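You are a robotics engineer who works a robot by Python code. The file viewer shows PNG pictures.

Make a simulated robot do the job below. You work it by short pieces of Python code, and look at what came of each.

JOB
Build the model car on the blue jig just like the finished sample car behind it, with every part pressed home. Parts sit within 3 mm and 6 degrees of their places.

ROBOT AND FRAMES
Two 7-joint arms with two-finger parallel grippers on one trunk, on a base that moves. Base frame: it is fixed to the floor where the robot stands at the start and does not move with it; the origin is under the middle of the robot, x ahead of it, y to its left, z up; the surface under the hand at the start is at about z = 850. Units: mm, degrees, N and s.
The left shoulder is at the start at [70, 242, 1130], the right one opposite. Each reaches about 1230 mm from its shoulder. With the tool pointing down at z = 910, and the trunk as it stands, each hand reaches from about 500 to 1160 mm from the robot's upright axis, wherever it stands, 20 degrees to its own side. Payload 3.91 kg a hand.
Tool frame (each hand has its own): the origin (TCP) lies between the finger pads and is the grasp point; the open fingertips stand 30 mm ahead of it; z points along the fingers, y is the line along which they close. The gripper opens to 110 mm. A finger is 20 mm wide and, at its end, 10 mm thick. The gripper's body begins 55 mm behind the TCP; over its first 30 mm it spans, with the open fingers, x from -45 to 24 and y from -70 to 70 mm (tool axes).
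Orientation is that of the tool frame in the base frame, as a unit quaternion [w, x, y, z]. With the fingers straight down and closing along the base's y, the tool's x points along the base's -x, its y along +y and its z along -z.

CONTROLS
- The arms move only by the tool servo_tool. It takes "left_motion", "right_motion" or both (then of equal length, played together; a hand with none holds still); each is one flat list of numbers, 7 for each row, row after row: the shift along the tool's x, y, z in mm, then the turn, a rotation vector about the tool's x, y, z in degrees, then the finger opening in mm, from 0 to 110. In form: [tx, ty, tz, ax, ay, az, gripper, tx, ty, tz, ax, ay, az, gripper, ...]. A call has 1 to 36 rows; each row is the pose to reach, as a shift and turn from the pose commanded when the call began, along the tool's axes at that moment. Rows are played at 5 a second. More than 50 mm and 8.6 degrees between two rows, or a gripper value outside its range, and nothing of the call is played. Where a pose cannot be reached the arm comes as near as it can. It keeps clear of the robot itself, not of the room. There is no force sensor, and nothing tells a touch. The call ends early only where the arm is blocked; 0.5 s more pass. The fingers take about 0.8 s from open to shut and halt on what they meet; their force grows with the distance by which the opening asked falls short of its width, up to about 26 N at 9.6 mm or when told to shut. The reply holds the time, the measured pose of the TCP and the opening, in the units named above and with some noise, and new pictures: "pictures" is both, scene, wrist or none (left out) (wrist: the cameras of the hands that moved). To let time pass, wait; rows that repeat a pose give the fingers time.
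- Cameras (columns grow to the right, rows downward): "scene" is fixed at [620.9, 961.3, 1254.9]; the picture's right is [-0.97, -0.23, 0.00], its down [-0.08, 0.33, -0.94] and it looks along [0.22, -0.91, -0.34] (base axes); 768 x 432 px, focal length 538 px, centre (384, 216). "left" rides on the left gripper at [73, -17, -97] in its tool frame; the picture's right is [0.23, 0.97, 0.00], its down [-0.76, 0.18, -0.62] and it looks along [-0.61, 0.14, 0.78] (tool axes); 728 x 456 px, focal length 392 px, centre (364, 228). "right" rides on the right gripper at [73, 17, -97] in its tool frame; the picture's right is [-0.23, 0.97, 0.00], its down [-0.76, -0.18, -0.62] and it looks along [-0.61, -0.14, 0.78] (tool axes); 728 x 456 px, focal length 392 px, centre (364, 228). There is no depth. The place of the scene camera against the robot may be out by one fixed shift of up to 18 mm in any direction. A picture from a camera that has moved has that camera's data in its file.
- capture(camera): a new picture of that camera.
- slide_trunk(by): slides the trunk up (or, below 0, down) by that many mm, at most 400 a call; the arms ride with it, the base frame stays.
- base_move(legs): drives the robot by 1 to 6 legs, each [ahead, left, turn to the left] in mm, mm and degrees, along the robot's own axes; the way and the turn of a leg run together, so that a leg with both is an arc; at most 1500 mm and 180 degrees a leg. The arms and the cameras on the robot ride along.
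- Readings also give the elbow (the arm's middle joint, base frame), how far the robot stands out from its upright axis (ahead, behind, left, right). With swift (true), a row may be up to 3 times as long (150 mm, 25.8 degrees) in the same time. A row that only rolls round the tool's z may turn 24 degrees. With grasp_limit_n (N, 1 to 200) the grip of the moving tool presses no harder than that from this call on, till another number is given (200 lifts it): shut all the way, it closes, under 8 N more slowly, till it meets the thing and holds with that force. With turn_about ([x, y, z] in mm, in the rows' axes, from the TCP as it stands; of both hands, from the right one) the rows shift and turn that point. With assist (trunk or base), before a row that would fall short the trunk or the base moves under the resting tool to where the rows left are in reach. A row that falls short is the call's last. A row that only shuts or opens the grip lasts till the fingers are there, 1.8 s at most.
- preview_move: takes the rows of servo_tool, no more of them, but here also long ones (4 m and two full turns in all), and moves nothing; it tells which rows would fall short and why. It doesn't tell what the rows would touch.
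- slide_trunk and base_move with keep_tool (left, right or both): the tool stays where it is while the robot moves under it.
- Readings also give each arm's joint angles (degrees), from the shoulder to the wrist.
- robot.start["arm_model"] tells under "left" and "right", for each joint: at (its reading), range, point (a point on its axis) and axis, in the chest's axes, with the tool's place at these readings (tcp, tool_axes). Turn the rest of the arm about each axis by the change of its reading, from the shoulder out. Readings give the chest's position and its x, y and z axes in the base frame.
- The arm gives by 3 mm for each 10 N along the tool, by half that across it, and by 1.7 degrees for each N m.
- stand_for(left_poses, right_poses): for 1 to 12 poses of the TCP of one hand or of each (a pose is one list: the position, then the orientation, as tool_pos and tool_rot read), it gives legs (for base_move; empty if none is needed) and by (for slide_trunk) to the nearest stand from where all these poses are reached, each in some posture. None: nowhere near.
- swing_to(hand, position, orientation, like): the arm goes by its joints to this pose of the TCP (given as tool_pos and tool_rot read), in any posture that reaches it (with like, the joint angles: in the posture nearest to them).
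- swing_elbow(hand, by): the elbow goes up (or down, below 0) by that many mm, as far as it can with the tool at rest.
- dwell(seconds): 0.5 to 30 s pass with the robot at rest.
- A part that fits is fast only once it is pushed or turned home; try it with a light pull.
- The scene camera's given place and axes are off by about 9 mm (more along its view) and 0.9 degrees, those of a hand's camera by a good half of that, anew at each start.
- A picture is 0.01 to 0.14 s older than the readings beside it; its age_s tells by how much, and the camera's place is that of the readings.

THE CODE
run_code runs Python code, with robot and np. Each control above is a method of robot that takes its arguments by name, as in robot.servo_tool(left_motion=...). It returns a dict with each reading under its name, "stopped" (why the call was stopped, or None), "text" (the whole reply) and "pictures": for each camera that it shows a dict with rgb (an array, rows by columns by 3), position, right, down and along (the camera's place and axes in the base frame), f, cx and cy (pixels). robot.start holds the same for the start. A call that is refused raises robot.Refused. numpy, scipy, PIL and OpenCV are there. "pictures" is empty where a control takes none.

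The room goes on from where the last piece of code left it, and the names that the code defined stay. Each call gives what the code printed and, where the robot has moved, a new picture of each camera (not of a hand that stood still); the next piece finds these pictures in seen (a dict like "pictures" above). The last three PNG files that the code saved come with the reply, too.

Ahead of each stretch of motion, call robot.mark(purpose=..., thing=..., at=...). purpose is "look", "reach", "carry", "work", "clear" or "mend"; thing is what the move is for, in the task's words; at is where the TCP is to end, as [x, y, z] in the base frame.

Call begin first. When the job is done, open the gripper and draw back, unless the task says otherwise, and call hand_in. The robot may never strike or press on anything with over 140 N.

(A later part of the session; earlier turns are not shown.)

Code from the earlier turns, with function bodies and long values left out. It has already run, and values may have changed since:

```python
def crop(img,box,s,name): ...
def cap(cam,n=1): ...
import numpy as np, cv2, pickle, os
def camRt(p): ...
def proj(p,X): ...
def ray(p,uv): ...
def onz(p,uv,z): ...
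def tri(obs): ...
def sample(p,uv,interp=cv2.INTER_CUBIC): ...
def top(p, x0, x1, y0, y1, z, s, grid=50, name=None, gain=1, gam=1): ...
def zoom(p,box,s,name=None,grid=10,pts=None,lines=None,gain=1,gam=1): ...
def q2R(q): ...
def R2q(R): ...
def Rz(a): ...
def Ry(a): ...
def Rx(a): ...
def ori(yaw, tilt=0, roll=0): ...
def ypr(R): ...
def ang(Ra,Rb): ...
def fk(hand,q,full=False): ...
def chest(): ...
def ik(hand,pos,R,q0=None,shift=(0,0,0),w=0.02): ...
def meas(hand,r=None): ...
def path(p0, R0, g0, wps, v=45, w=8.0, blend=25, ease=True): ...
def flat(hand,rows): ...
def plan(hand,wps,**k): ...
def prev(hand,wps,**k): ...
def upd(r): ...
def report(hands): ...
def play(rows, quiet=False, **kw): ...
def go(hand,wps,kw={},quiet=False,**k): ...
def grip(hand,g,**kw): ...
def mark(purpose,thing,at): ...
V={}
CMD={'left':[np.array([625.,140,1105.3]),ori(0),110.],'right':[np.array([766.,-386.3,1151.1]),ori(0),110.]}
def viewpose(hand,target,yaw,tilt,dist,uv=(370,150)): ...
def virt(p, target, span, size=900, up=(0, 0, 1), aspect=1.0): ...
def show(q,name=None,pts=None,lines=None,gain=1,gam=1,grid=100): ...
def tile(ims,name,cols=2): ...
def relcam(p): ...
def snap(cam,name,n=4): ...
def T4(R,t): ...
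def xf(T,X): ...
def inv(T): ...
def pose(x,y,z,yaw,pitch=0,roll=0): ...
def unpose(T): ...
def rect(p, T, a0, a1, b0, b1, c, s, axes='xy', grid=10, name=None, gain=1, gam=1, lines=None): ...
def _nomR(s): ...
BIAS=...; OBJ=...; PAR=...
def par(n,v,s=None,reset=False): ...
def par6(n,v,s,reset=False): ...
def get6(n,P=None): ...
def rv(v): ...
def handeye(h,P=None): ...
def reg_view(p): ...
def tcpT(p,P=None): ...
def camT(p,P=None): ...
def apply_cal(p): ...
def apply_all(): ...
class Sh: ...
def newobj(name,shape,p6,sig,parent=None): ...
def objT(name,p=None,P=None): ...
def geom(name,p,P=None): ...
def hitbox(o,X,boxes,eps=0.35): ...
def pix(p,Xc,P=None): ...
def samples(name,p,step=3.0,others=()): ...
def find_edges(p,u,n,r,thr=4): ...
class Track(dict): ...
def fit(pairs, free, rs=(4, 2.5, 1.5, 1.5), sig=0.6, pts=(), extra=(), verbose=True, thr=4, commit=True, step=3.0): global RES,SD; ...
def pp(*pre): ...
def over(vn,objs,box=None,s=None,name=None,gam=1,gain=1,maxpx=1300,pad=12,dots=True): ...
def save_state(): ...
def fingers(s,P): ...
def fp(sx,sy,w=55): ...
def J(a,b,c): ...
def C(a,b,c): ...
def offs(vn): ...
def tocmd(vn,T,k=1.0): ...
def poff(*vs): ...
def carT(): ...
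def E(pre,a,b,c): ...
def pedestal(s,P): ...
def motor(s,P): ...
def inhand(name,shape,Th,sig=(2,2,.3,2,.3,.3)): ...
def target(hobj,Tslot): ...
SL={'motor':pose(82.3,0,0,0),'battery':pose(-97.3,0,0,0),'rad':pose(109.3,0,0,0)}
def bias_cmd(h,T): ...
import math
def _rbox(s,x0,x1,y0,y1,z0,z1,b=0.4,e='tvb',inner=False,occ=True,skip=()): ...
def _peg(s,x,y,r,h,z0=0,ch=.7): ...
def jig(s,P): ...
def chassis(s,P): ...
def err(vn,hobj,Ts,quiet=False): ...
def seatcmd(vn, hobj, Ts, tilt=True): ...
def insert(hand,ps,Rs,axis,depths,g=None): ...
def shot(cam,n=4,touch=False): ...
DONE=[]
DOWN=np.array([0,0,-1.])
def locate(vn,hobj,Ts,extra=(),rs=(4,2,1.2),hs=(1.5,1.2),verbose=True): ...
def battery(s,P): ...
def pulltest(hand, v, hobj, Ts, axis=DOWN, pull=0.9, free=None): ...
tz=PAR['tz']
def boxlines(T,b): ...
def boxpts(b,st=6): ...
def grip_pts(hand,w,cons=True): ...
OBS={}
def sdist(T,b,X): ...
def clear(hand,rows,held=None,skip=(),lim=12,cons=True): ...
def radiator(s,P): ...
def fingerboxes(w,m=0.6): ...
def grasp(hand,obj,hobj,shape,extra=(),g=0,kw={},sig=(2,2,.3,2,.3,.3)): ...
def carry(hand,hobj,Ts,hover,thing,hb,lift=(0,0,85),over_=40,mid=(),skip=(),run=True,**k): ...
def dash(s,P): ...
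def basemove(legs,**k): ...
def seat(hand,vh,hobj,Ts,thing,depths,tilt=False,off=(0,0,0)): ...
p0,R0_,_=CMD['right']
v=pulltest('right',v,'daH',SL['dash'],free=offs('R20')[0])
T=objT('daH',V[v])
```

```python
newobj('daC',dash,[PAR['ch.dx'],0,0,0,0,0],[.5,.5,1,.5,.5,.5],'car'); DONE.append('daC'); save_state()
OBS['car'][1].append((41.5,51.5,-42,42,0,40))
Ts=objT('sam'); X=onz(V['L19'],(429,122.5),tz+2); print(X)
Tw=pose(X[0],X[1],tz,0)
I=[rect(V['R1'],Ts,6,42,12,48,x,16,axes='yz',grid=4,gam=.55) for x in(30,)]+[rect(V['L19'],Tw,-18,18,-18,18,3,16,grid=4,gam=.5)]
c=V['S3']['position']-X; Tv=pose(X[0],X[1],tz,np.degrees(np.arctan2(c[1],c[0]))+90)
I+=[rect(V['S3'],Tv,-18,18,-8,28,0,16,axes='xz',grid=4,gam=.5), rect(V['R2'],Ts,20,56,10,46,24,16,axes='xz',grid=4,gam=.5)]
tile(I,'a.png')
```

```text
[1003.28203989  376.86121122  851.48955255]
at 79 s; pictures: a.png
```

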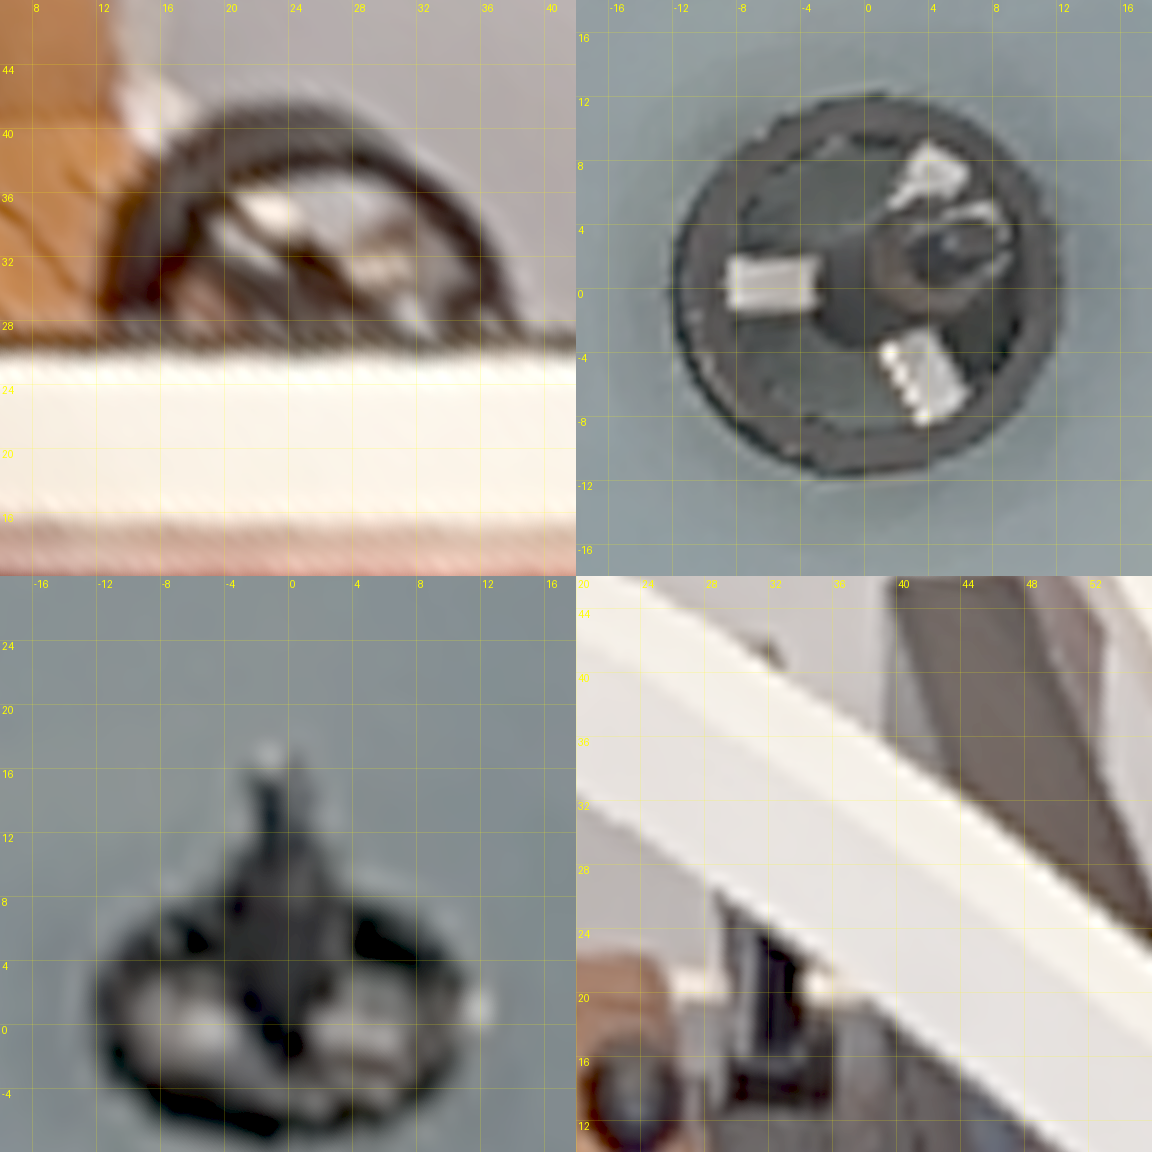

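```python
for k,val in dict(R=12,ri=9,t=3.5,cr=3.5,ch=11,pr=2,ph=17,sw=1.6,sz=2.8,sb=.7).items(): par('sw.'+k,val,.6 if k not in('ch','ph') else 1.5,True)
def steer(s,P):
    g=lambda k:P['sw.'+k]; up=s.cam[2]>g('t')/2; c=s.cam; a0=math.atan2(c[1],c[0]); n=28
    for i in range(n):
        a=2*np.pi*(i+.5)/n; ca,sa=math.cos(a),math.sin(a)
        for r,sg in((g('R'),1),(g('ri'),-1)):
            face=(c[0]*ca+c[1]*sa-r)*sg>0        # the wall at this place faces the camera
            z=(0 if face else g('t')) if up else(g('t') if face else 0); z=z+(.4 if z==0 else -.4)
            sp=min(abs((np.degrees(a)+60)%120-60),60)
            s.line((r*ca+.4*sa,r*sa-.4*ca,z),(r*ca-.4*sa,r*sa+.4*ca,z),'x' if(sg<0 and sp<22) else 'o')
    z=g('sz') if up else g('sb')
    for k in range(3):
        ca,sa=math.cos(k*2*np.pi/3),math.sin(k*2*np.pi/3)
        for sg in(1,-1):
            y=sg*g('sw')
            for x in(5,6.3,7.6): s.line(((x-.3)*ca-y*sa,(x-.3)*sa+y*ca,z),((x+.3)*ca-y*sa,(x+.3)*sa+y*ca,z),'o')
    s.cyl((0,0,g('t')+1),2,g('cr'),g('ch')-g('t')-1.5); s.cyl((0,0,g('ch')+1),2,g('pr'),g('ph')-g('ch')-1.5)
    q=g('cr')*.95; s.box(-q,q,-q,q,1,g('ch'),e=''); q=g('pr'); s.box(-q,q,-q,q,1,g('ph'),e='')
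newobj('swT',steer,[X[0]+.2,X[1]+.2,tz,178,0,0],[5,5,.2,5,.01,.01])
fit({'L19':['swT']},['swT.'],rs=(2,1.2)); pp('swT.')
hh=-14; W=np.array([875,175,965.])
RA=ori(hh+90,0,-60); RB=ori(hh+180,30)
pA=W-RA@np.array([0,0,35.5]); pB=W-RB@np.array([0,0,22])
print(np.round(RA[:,2],2),np.round(RB[:,0],2),np.round(RA[:,1],2),np.round(RB[:,2],2))
print(ik('left',pA,RA,[88,40,-85,110,-90,70,-40])[:2],ik('right',pB,RB,[92,20,-93,90,-86,88,90])[:2])
p0,R0_,_=CMD['right']
wr=[(p0+[0,0,62],R0_,96,30),(pB-RB[:,2]*110,RB,44)]
s_=get6('swT'); Rs_=ori(s_[3]-90)
wl=[((s_[0]+10,s_[1],975),ori(50),40),((s_[0],s_[1],915),Rs_,24,30)]
print(prev('right',wr),prev('left',wl)); clear('right',plan('right',wr)[2:]); print(ypr(Rs_))
```

```text
L19/swT 59/62 0.25
swT. x=1003.98(0.12) y=377.10(0.09) z=849.44(0.20) a=180.13(0.89) b=-0.00(0.01) c=0.00(0.01)
[ 0.84 -0.21 -0.5 ] [ 0.84 -0.21 -0.5 ] [-0.49  0.12 -0.87] [-0.49  0.12 -0.87]
(array([  76.81021104,   58.89952335,  -80.86286126,  132.62801972,
       -151.40641587,   65.25001232,  -19.50242604]), np.float64(0.009871624245596532)) (array([ 87.89082627,   9.0546578 , -83.68678771,  75.1605815 ,
       -63.62994538,  99.4964722 ,  83.73044527]), np.float64(0.0034081279359293227))
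(16, 'every row is in reach') (14, 'every row is in reach')
clearance (14 rows): {}
[90.13329491 -0.          0.        ]
at 79 s; pictures: scene
```

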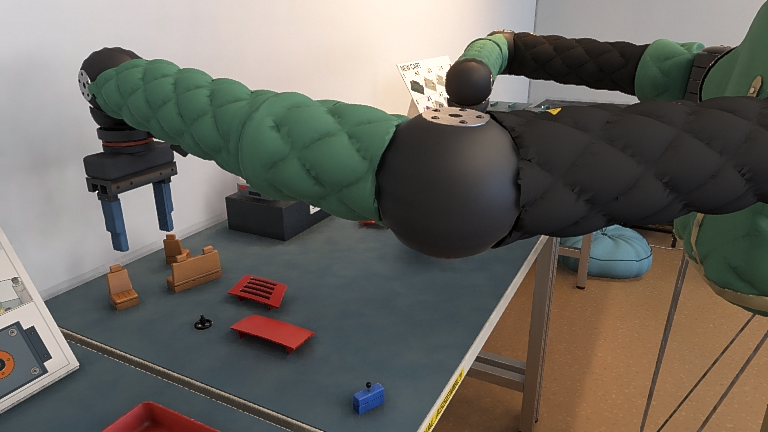

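```python
hh=-30; W=np.array([885,195,975.])
RA=ori(hh+90,0,-60); RB=ori(hh+180,30)
pA=W-RA@np.array([0,0,35.5]); pB=W-RB@np.array([0,0,22])
print(ik('left',pA,RA,[88,40,-85,110,-90,70,-40])[:2],ik('right',pB,RB,[92,20,-93,90,-86,88,90])[:2])
p0,R0_,_=CMD['right']
wr=[(p0+[0,0,62],R0_,96,30),(pB-RB[:,2]*60,RB,50)]
print(prev('right',wr),prev('left',wl)); c=clear('right',plan('right',wr)[2:]+[(pB,RB,40)],lim=30)
assert 'every' in prev('right',wr)[1] and min([x[0] for k,x in c.items() if k[1]!='car']+[99])>10
mark('clear','dashboard',p0+[0,0,60])
play({'right':[(p0+[0,0,-.9],R0_,95)]},quiet=True)
mark('reach','steering wheel',wl[-1][0])
play({'right':plan('right',wr),'left':plan('left',wl,w=6.5,blend=30)})
v=shot('left',6); print(v)
fit({v:['swT']},['v_'+v+'.'],rs=(6,3,1.5)); poff(v)
over(v,['swT'],name='a.png',maxpx=900,gam=.55)
```

```text
(array([  77.35036626,   65.209551  ,  -79.72557391,  128.69631542,
       -136.59331881,   45.12796274,  -40.0136313 ]), np.float64(0.008734964640497684)) (array([ 88.09031387,   9.77190071, -82.89810156,  75.92672538,
       -63.6423897 ,  92.25793259,  98.05250924]), np.float64(0.0026100716380189786))
(17, 'every row is in reach') (14, 'every row is in reach')
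clearance (16 rows): {}
right at [ 921.3  174.6 1047.1] ypr [149.74  30.39   0.42] w 50.2 | meas-cmd [0.79 0.1  1.09] [-0.12  0.52 -0.05] q [98.8, 10.2, -94.2, 72.7, -51.0, 88.7, 91.9]
left at [1003.5  379.2  915.3] ypr [9.e+01 8.e-02 8.e-02] w 24.0 | meas-cmd [-0.48  2.1   0.3 ] [ 0.08  0.08 -0.13] q [83.3, 50.3, -82.0, 86.5, -95.0, 92.2, -54.2]
L21
L21/swT 61/61 0.20
L21 true-cmd [-0.83 -0.5  -0.23] [-0.04  0.01 -0.07]
at 85 s; pictures: scene, right, left, a.png
```

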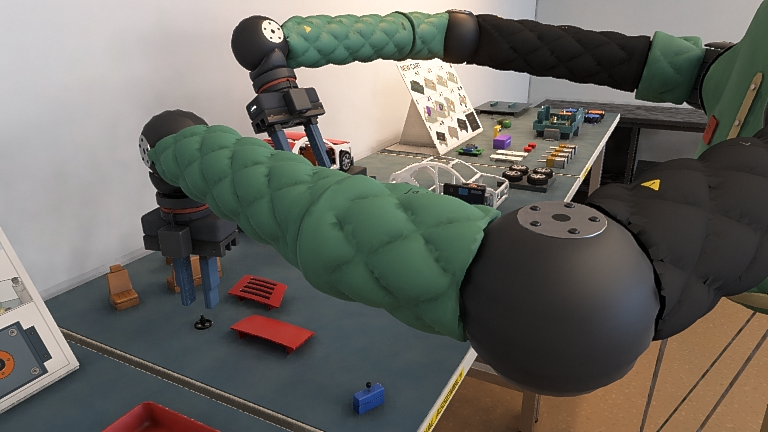

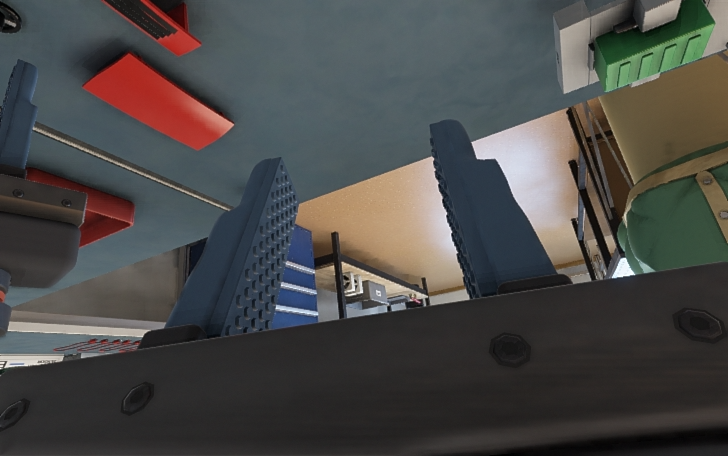

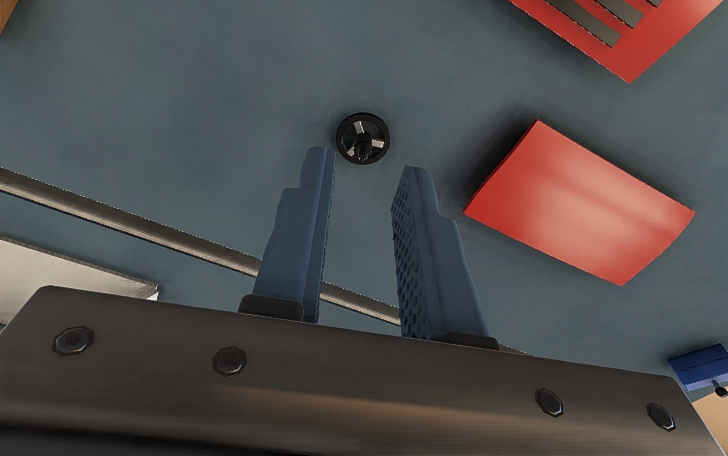

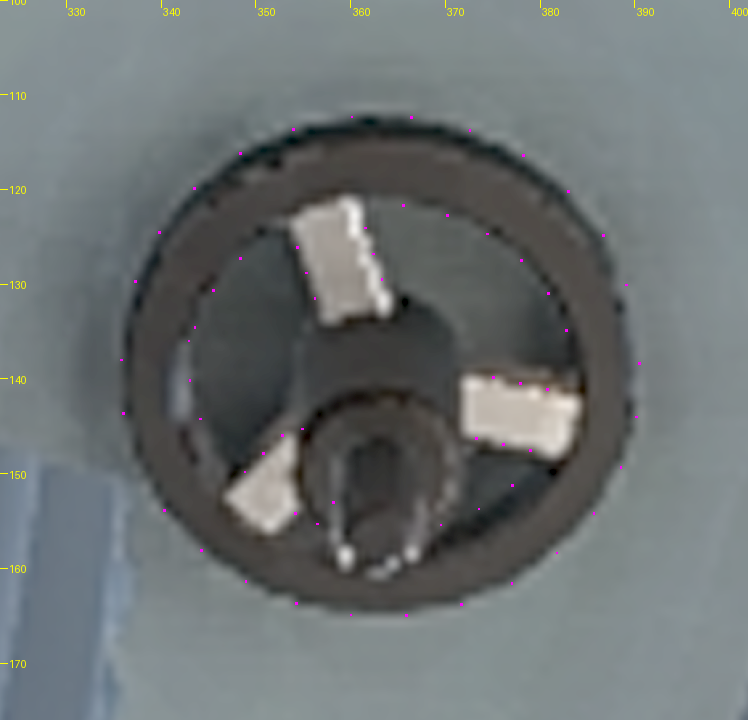

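```python
fit({'L19':['swT'],'L21':['swT']},['sw.','swT.','v_L21.'],rs=(1.5,1.2)); pp('sw.','swT.'); poff('L21')
Tw=objT('swT')
for uv in((362.7,157.5),(362.7,149.5)):
    zs=np.arange(5,25,.1); e=np.linalg.norm(proj(V['L21'],xf(Tw,[(0,0,z) for z in zs]))-uv,axis=1); print(zs[e.argmin()],e.min())
s_=get6('swT'); p,R=tocmd('L21',T4(ori(s_[3]-90),(s_[0],s_[1],tz+35.6)))
mark('reach','steering wheel',p)
go('left',[(p+[0,0,12],R,20),(p,R,18,12)],blend=5)
v0,v=grasp('left','swT','swA',steer,kw={'grasp_limit_n':15},sig=(2,2,.4,3,1,1))
over(v,['swA'],name='a.png',maxpx=900,gam=.55)
```

```text
L19/swT 59/61 0.08 | L21/swT 62/62 0.11
sw. R=11.85(0.08) ri=9.06(0.09) t=3.42(0.36) cr=3.64(0.20) ch=11.00(1.50) pr=1.61(0.17) ph=17.00(1.50) sw=1.57(0.06) sz=2.78(0.27) sb=0.70(0.60)
swT. x=1003.97(0.14) y=377.10(0.09) z=849.51(0.20) a=180.11(0.53) b=-0.00(0.01) c=-0.00(0.01)
L21 true-cmd [-0.92 -0.23 -0.75] [-0.04  0.   -0.07]
17.799999999999955 0.26458847496916654
10.899999999999979 0.33069423747280247
left at [1002.8  380.1  886.4] ypr [9.e+01 8.e-02 8.e-02] w 18.0 | meas-cmd [-2.09  2.76  0.56] [ 0.04  0.09 -0.18] q [81.5, 50.4, -82.4, 86.2, -96.0, 90.3, -54.4]
L22/swT 43/43 0.14
L22 true-cmd [-2.33  0.79  0.13] [-0.02  0.05 -0.07]
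left at [1002.9  379.8  886.4] ypr [90.16 -0.16  0.16] w 6.7 | meas-cmd [-1.99  2.46  0.56] [-0.2   0.17 -0.02] q [81.5, 50.3, -82.3, 86.1, -95.8, 90.4, -54.5]
L22 L23 before [ 1.0400e+00 -1.4300e+00  3.6460e+01  9.0000e+01 -4.0000e-02 -1.7998e+02]
L23/swA 13/14 0.08
swA. x=0.53(0.23) y=-0.03(0.18) z=36.44(0.40) a=90.83(1.83) b=0.02(0.93) c=-179.93(0.97)
at 88 s; pictures: scene, left, a.png
```

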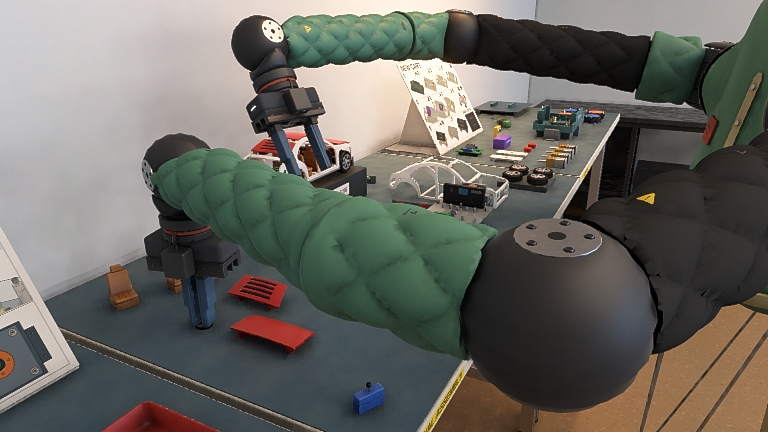

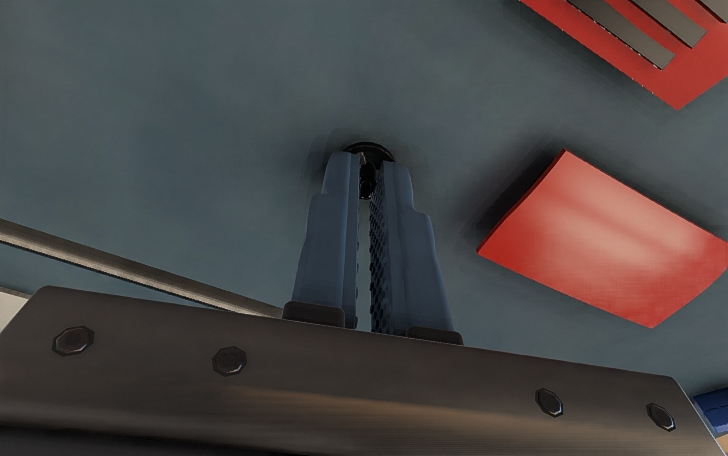

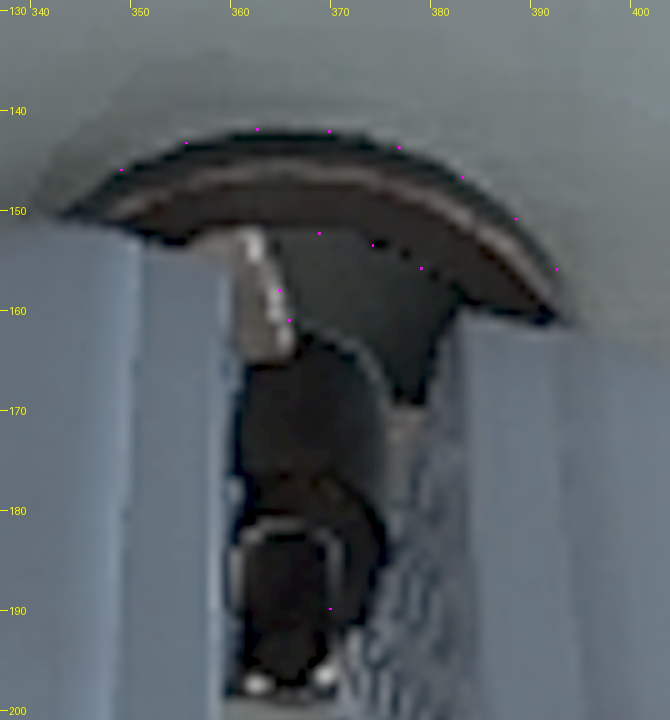

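```python
from scipy.spatial import cKDTree
PAR['sw.ph']=17.8; BIAS['left']=np.array([-1.3,0.8,0.0])
def handgap(rowsL,rowsR):
    out=[]
    for (pl,Rl,gl),(pr,Rr_,gr) in zip(rowsL,rowsR):
        A=xf(T4(Rl,pl),np.concatenate(list(grip_pts('left',max(gl,7)).values()))); B=xf(T4(Rr_,pr),np.concatenate(list(grip_pts('right',gr).values())))
        out.append(round(float(cKDTree(B).query(A)[0].min()),1))
    return out
pA=W-RA@np.array([0,0,36.4])-BIAS['left']
p0,R0_,_=CMD['left']
w=[(p0+[0,0,55],R0_,0,28),(pA+[12,55,-18],ori(hh+95,0,-52),0,35),(pA,RA,0,25)]
rows=plan('left',w,w=7); print(prev('left',w,w=7)); gp=handgap(rows,[CMD['right']]*len(rows)); print(gp); c=clear('left',rows[2:],lim=25)
assert min(gp)>20 and 'every' in prev('left',w,w=7)[1]
mark('carry','steering wheel',pA)
go('left',w,w=7)
va=shot('left',5); vb=shot('right',6); print(va,vb)
fit({va:['swA']},['swA.'],rs=(2,1.2)); pp('swA.')
newobj('swB',steer,unpose(inv(tcpT(V[vb]))@objT('swA',V[va])),[3,3,3,3,1.5,1.5],'tool'); pp('swB.')
over(vb,['swB'],name='a.png',maxpx=900,gam=.55,pad=40)
```

```text
(14, 'every row is in reach')
[90.9, 81.7, 67.2, 50.4, 34.4, 23.7, 28.9, 49.4, 58.3, 61.9, 58.8, 52.3, 43.5, 40.6]
clearance (12 rows): {}
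left at [856.8 212.  993.2] ypr [ 59.99  -0.09 -59.65] w 6.7 | meas-cmd [-2.2   2.04  0.  ] [ 0.1   0.35 -0.01] q [71.9, 64.8, -74.3, 129.1, -137.2, 46.5, -41.8]
L24 R24
L24/swA 15/15 0.11
swA. x=0.53(0.23) y=-0.00(0.18) z=36.46(0.40) a=91.30(1.51) b=0.04(0.93) c=-180.03(0.97)
swB. x=0.18(0.00) y=0.26(0.00) z=83.01(0.00) a=-91.04(0.00) b=-88.58(0.00) c=90.93(0.00)
at 91 s; pictures: scene, left, a.png
```

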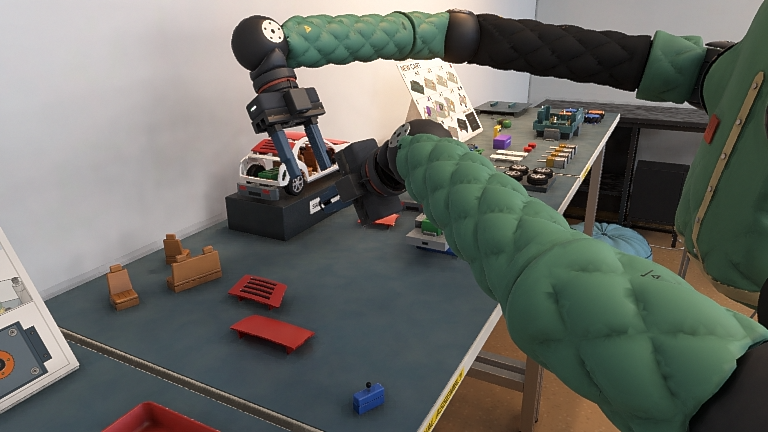

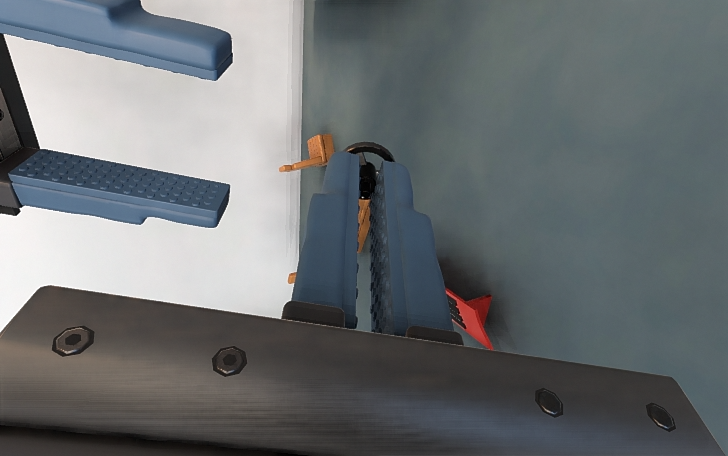

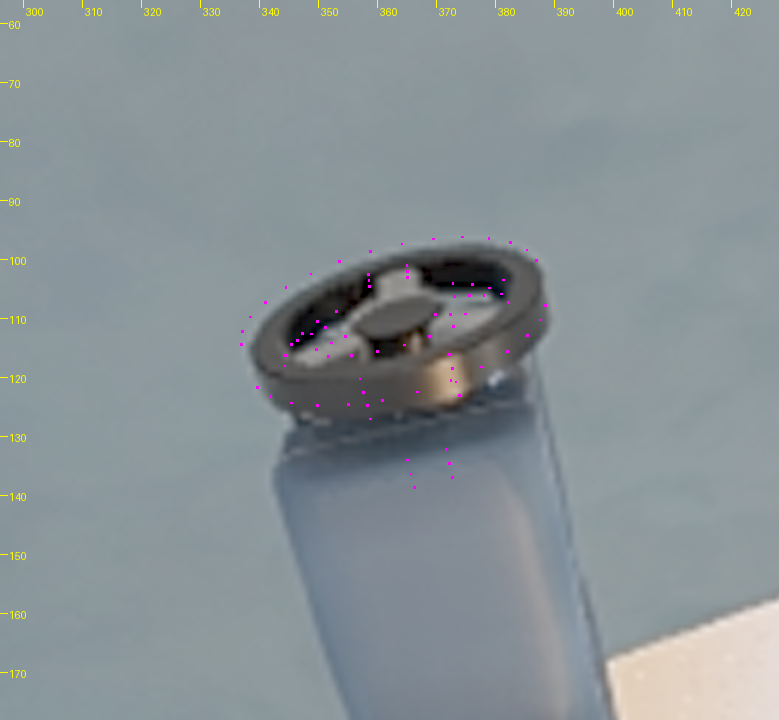

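```python
def relT(name,P=None):
    d=get6(name,P); T=T4(rv(np.array([0,0,d[3]]))@rv(np.array([0,d[4],0]))@rv(np.array([d[5],0,0])),d[:3])
    po=OBJ[name].get('post'); return T if po is None else T@po
def objT(name,p=None,P=None):
    T=relT(name,P); pa=OBJ[name]['parent']
    if pa is None: return T
    if pa=='tool': return tcpT(p,P)@T
    return objT(pa,p,P)@T
def newobjT(name,shape,T,sig,parent=None):
    newobj(name,shape,list(T[:3,3])+[0,0,0],sig,parent); OBJ[name]['post']=T4(T[:3,:3],[0,0,0])
def target(hobj,Tslot): return objT('car')@Tslot@inv(relT(hobj))
src8=open('lib8.py').read().replace("pose(*get6(held[0]))","relT(held[0])"); exec(src8[src8.index('def clear'):])
newobjT('swB',steer,inv(tcpT(V[vb]))@objT('swA',V[va]),[1.2,1.2,1.2,1,1,2],'tool')
fit({vb:['swB']},['swB.'],rs=(2.5,1.5,1.2)); pp('swB.')
POST=np.array([[0,0,-1],[0,1,0],[1,0,0.]])
print(np.round(relT('swB'),3))
Twant=T4(POST,(-3,0,22))
Tt=objT('swB',V[vb])@inv(Twant); p,R=tocmd(vb,Tt); print(p,ypr(R),ypr(CMD['right'][1]))
print(handgap([CMD['left']],[(p,R,36)]))
mark('reach','steering wheel',p)
go('right',[(p-R[:,2]*25,R,40),(p,R,36,15)],blend=8)
vb=shot('right',5); va=shot('left',4)
newobjT('swB',steer,Twant,[1.5,1.5,1.2,1,1,2],'tool')
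fit({vb:['swB']},['swB.'],rs=(3,1.5,1.2)); pp('swB.')
over(vb,['swB'],name='a.png',maxpx=900,gam=.55,pad=40)
```

```text
R24/swB 59/74 0.28
swB. x=-0.85(0.36) y=0.64(0.13) z=83.27(0.92) a=-0.13(0.47) b=0.33(0.45) c=-1.09(1.13)
[[ 5.0000e-03  4.0000e-03 -1.0000e+00 -8.5100e-01]
 [-6.0000e-03  1.0000e+00  4.0000e-03  6.3600e-01]
 [ 1.0000e+00  6.0000e-03  5.0000e-03  8.3271e+01]
 [ 0.0000e+00  0.0000e+00  0.0000e+00  1.0000e+00]]
[894.92442468 188.2509144  992.03819204] [150.27551816  29.69397174  -0.46961985] [ 1.50000000e+02  3.00000000e+01 -1.27222187e-14]
[7.2]
right at [895.  189.3 992.9] ypr [149.98  29.57  -0.23] w 35.7 | meas-cmd [0.08 1.05 0.86] [-0.24 -0.01 -0.18] q [96.2, 10.5, -95.9, 77.1, -53.8, 83.5, 93.5]
R25/swB 64/74 0.18
swB. x=-3.16(0.34) y=-0.71(0.11) z=22.34(0.55) a=0.08(0.46) b=0.37(0.42) c=0.04(0.75)
at 92 s; pictures: scene, right, a.png
```

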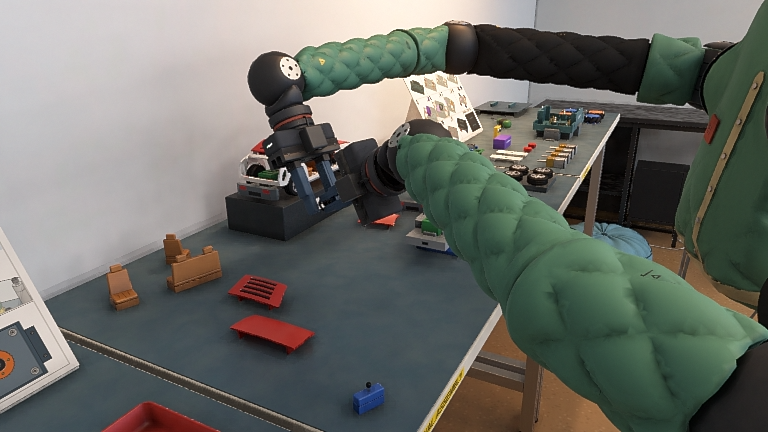

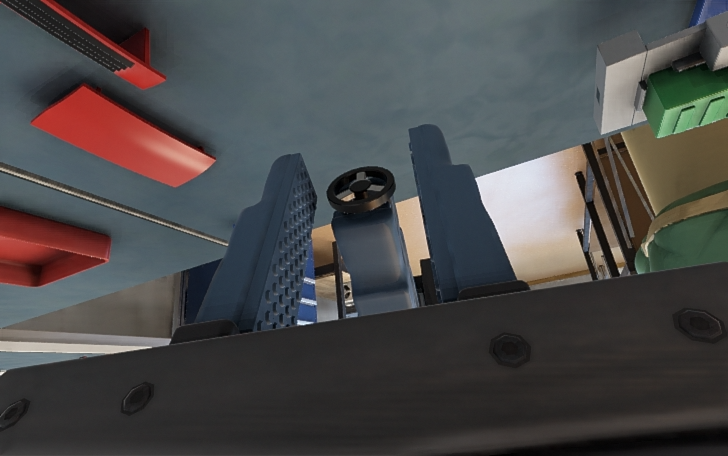

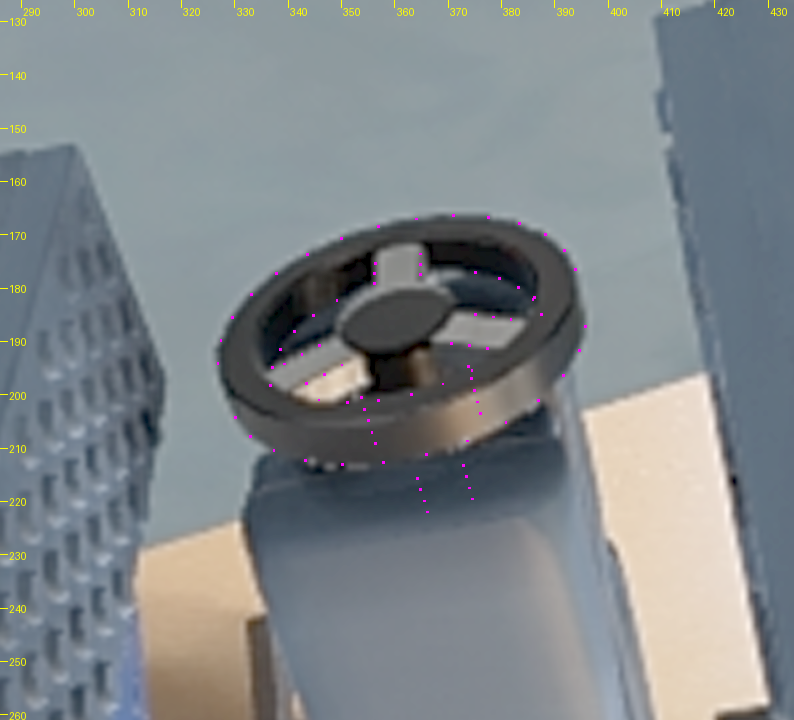

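```python
p0,R0_,_=CMD['right']
mark('work','steering wheel',p0)
play({'right':[(p0+R0_@np.array([0,-.6,0]),R0_,29)]},quiet=True)
grip('right',0)
mark('clear','steering wheel',CMD['left'][0]-CMD['left'][1][:,2]*50)
grip('left',20,grasp_limit_n=200)
vb=shot('right',5)
fit({vb:['swB']},['swB.'],rs=(3,1.5,1.2)); pp('swB.')
over(vb,['swB'],name='a.png',maxpx=900,gam=.55,pad=40)
Ttab=pose(0,0,tz,0)
tile([rect(V['L0'],Ttab,700,780,450,530,20,8),rect(V['S3'],Ttab,700,780,450,530,20,8),rect(V['L0'],Ttab,700,780,450,530,0,8),rect(V['S3'],Ttab,700,780,450,530,0,8)],'b.png')
```

```text
right at [896.2 189.7 993.2] ypr [150.26  29.96  -0.45] w 21.9 | meas-cmd [0.98 0.93 1.16] [0.11 0.24 0.  ] q [96.0, 10.4, -95.7, 76.8, -53.6, 83.6, 93.2]
left at [856.4 211.9 993.3] ypr [ 60.01   0.22 -60.13] w 19.8 | meas-cmd [-2.6   1.94  0.1 ] [ 0.13 -0.22  0.01] q [71.7, 64.9, -74.2, 129.2, -137.9, 46.5, -41.5]
R26/swB 58/61 0.27
swB. x=-3.28(0.48) y=0.13(0.16) z=21.87(0.76) a=0.04(0.49) b=0.16(0.45) c=-0.30(0.83)
at 94 s; pictures: scene, right, left, a.png, b.png
```

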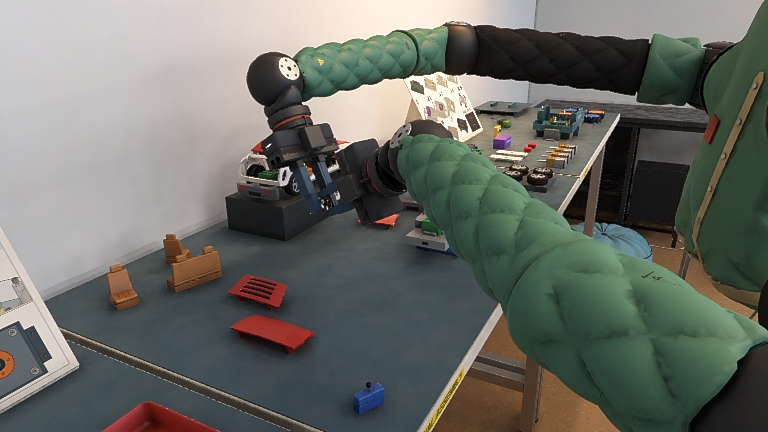

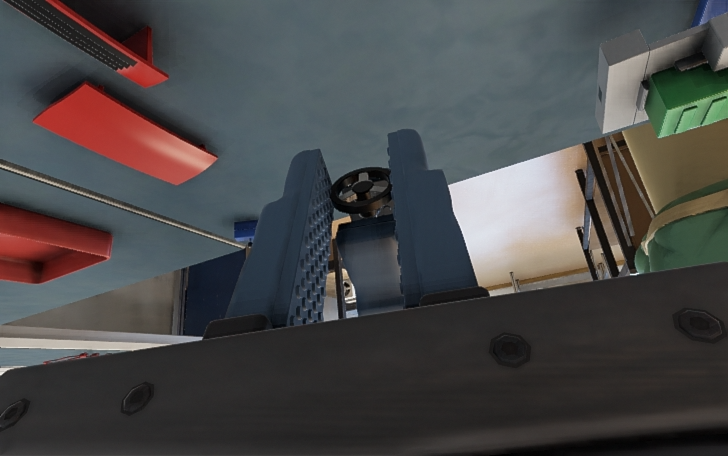

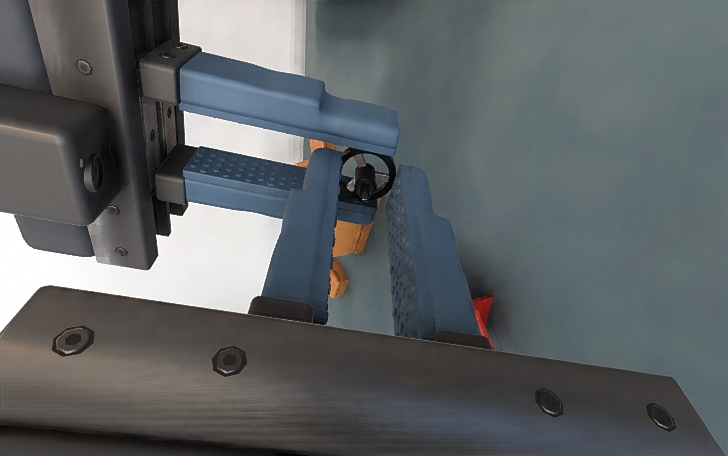

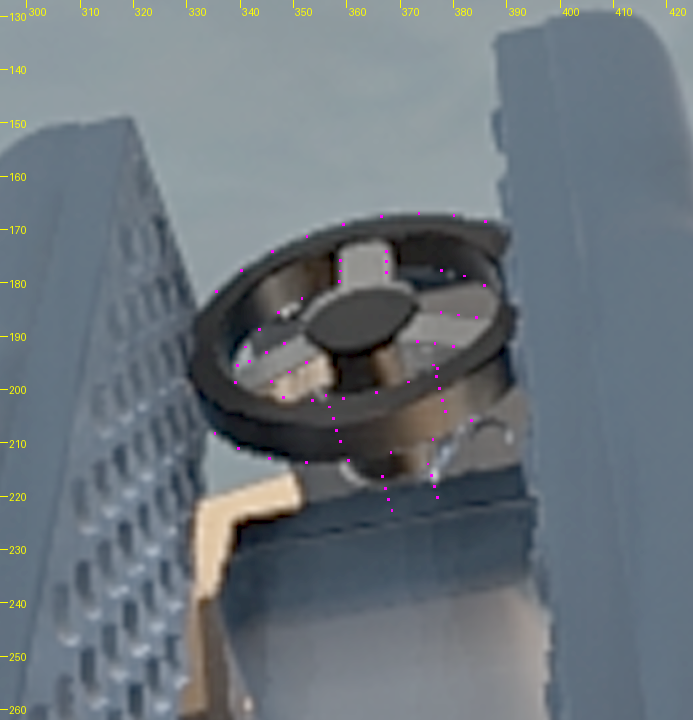

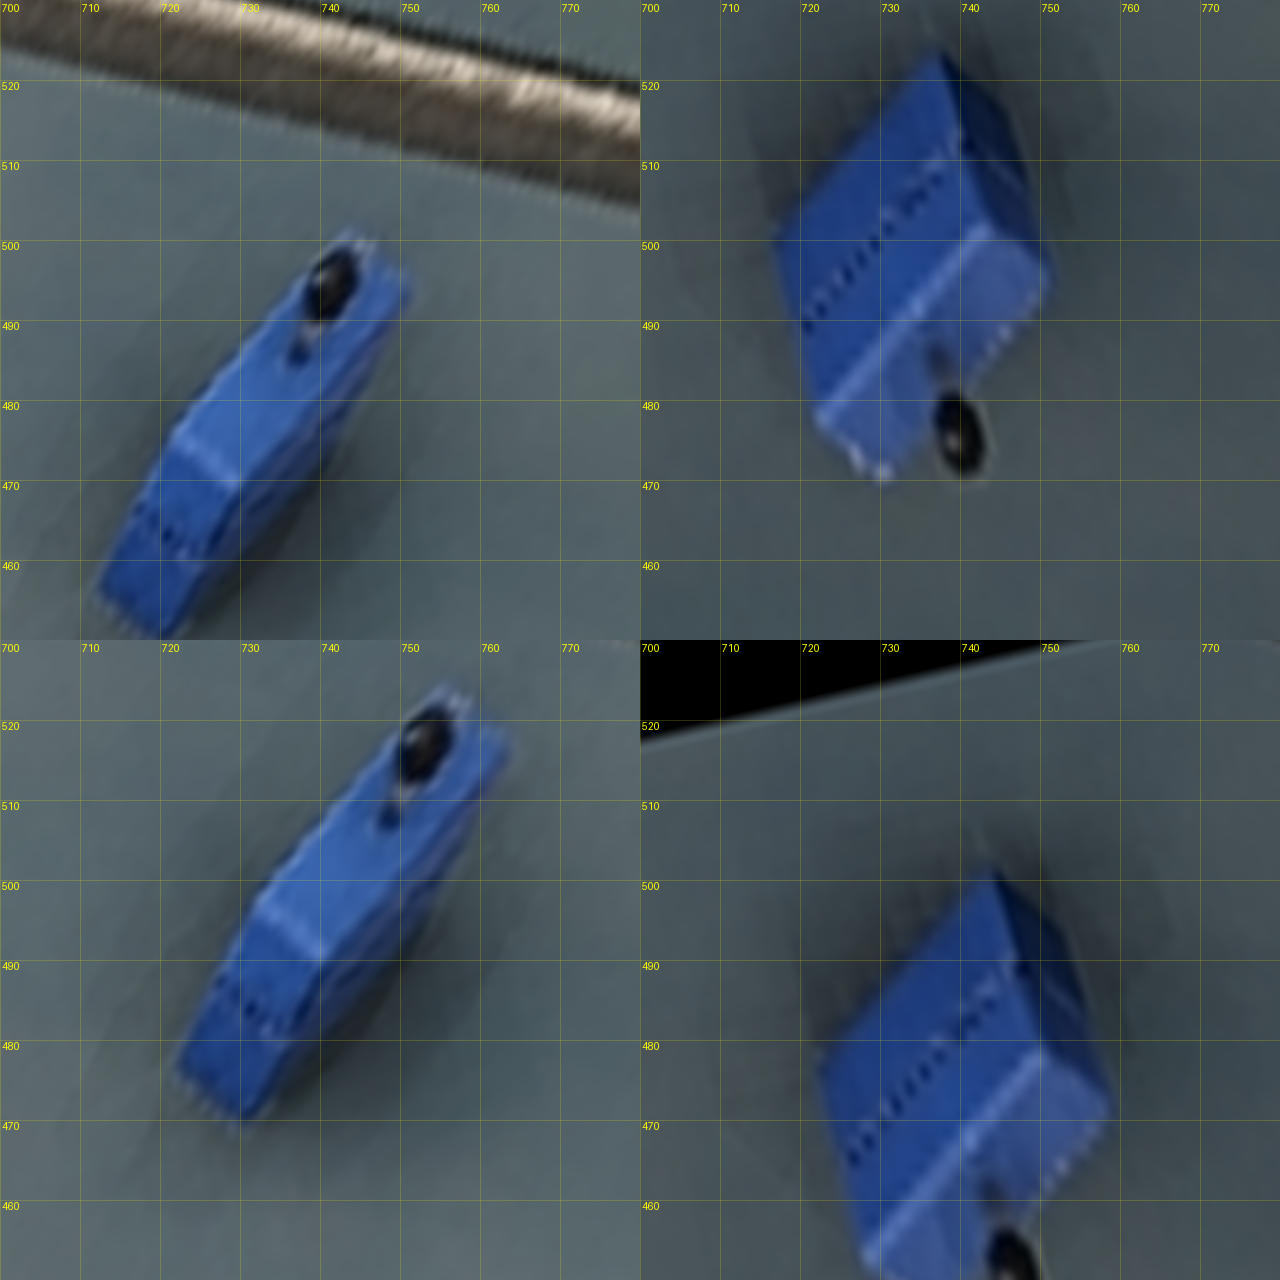

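```python
def objT(name,p=None,P=None):
    T=relT(name,P); pa=OBJ[name]['parent']
    if pa is None: return T
    if pa=='tool': return tcpT(V[OBJ[name]['via']] if(OBJ[name].get('via') and p['cam']!=V[OBJ[name]['via']]['cam']) else p,P)@T
    return objT(pa,p,P)@T
va=shot('left',8); print(va,vb)
wB=V[vb]['w']
def fingB(s,P):
    w=wB/2+P['fg.dw']; x=P['fg.x']; z=P['fg.z']
    for g in(1,-1):
        seen_=(s.cam[1]-g*w)*g<0
        s.line((x,g*w,z),(-x,g*w,z),'' if seen_ else 'x'); s.line((-x,g*w,z),(-x,g*w,-40)); s.line((x,g*w,z),(x,g*w,-40),'' if seen_ else 'x')
        s.line((-x,g*w,z),(-x,g*(w+3),z))
        s.box(-x,x,g*w,g*(w+10),-55,z,e='')
newobj('fB',fingB,[0]*6,[1e-3]*6,'tool'); OBJ['fB']['via']=vb; OBJ['swB']['via']=vb
par6('v_'+va,[0]*6,[1.5,1.5,1.5,.2,.2,.2],reset=True)
fit({va:['fB','swB']},['v_'+va+'.'],rs=(5,3,1.5,1.2))
fit({va:['fB','swB'],vb:['swB']},['v_'+va+'.','swB.'],rs=(1.5,1.2,1.2)); pp('swB.'); poff(va)
over(va,['fB','swB'],box=(170,90,420,240),name='a.png',maxpx=1500,gam=.55)
```

```text
L26 R26
L26/fB 99/100 0.19 | L26/swB 27/31 0.30
L26/fB 100/101 0.17 | L26/swB 27/31 0.25 | R26/swB 55/60 0.24
swB. x=-3.35(0.08) y=0.14(0.07) z=21.92(0.11) a=0.19(0.46) b=0.26(0.31) c=0.37(0.55)
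L26 true-cmd [-0.93  2.27 -1.29] [-0.25  0.05 -0.5 ]
at 94 s; pictures: a.png
```

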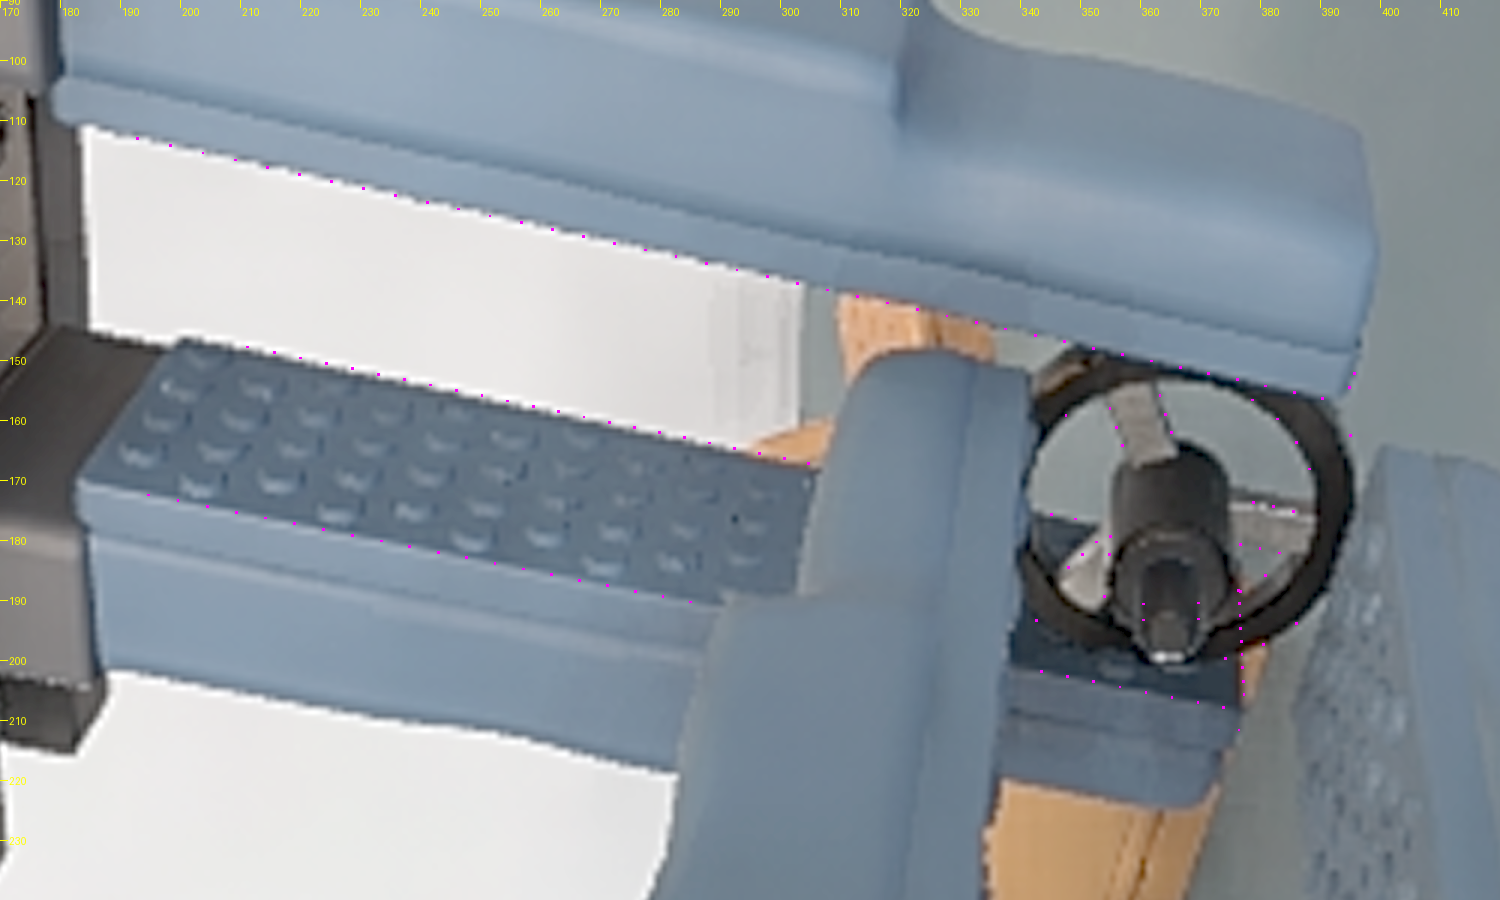

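```python
OBJ['swB']['via']=None
for k,val in dict(l=17,w=6,h=20,kz=28,kr=2.6).items(): par('co.'+k,val,1,True)
def console(s,P):
    g=lambda k:P['co.'+k]
    s.rbox(-g('l'),g('l'),-g('w'),g('w'),0,g('h'),.8)
    c=np.array([0,0,g('kz')]); a=s.cam-c; a/=np.linalg.norm(a); u=np.cross(a,[0,0,1.]); u/=np.linalg.norm(u); w=np.cross(a,u)
    for t in np.arange(10)*np.pi/5:
        d=u*np.cos(t)+w*np.sin(t); e=-u*np.sin(t)+w*np.cos(t); s.line(tuple(c+g('kr')*d-.3*e),tuple(c+g('kr')*d+.3*e),'o')
    q=g('kr')*.9; s.box(-q,q,-q,q,g('kz')-q,g('kz')+q,e='')
newobj('coT',console,[736.3,485.8,tz,49,0,0],[5,5,.2,5,.01,.01])
fit({'L0':['coT'],'S3':['coT']},['co.','coT.'],rs=(2,1.2)); pp('co.','coT.')
c_=get6('coT'); Rc_=ori(c_[3]); pg=xf(objT('coT'),(3.5,0,41))
p0,R0_,_=CMD['left']
w=[(p0-R0_[:,2]*40,R0_,24,25),((780,350,1000),ori(53,0,-20),34),(pg-BIAS['left']+[0,0,45],Rc_,34,35)]
rows=plan('left',w); print(prev('left',w)); print(handgap(rows[:5],[CMD['right']]*5)); clear('left',rows,lim=25)
mark('reach','console',pg)
go('left',w)
vl=shot('left',6); print(vl)
SL['steer']=T4(np.array([[0,0,1],[0,1,0],[-1,0,0.]]),(41.6-11,24.1,29.4))
Tt=target('swB',SL['steer']); p,R=bias_cmd('right',Tt); Xc=objT('car')[:3,0]; print(p,ypr(R))
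w=[(p-Xc*25+[0,0,62],R,0),(p-Xc*11.5,R,0,20)]
print(prev('right',w)); c=clear('right',plan('right',w),('swB',(-12,12,-12,12,0,4),22),lim=12)
assert min([x[0] for x in c.values()]+[99])>3
mark('carry','steering wheel',p)
go('right',w)
vh=shot('right',6); locate(vh,'swB',SL['steer'],rs=(6,3,1.5,1.2))
over(vh,['car','daC','swB','~moC','~raC'],name='a.png',maxpx=1400,gam=.6)
```

```text
L0/coT 24/24 0.16 | S3/coT 24/24 0.12
co. l=16.94(0.31) w=5.85(0.21) h=20.22(0.43) kz=27.94(0.60) kr=2.73(0.24)
coT. x=737.07(0.19) y=485.57(0.25) z=849.50(0.17) a=48.97(1.06) b=-0.00(0.01) c=-0.00(0.01)
(13, 'every row is in reach')
[8.5, 29.9, 46.3, 60.2, 76.5]
clearance (13 rows): {}
left at [740.  488.8 935.2] ypr [48.77 -0.    0.  ] w 33.9 | meas-cmd [-0.66  1.39 -0.3 ] [-0.   0.  -0.2] q [79.3, 80.4, -78.6, 119.7, -91.6, 91.3, -92.2]
L27
[715.52567755 -45.10355099 951.82149164] [-103.86690779    0.27628506    0.51277662]
(18, 'every row is in reach')
clearance (18 rows): {('held', 'car'): (8.4, 17)}
right at [717.7 -33.5 951.8] ypr [-104.13    0.3     0.2 ] w 21.9 | meas-cmd [-0.62  0.45 -0.02] [ 0.05  0.31 -0.26] q [95.5, 36.2, -94.4, 123.9, -87.6, 86.6, 11.7]
R27/swB 55/58 0.20
swB. x=-2.98(0.47) y=0.06(0.16) z=21.46(0.76) a=-0.19(0.48) b=0.22(0.44) c=-1.34(0.79)
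R27/car 153/158 0.15
R27 true-cmd [-0.4   0.45  1.22] [ 0.03  0.2  -0.28]
R27 part in slot frame [ -1.08   0.2  -12.01   1.51  -0.06  -0.1 ]
at 101 s; pictures: scene, right, left, a.png
```

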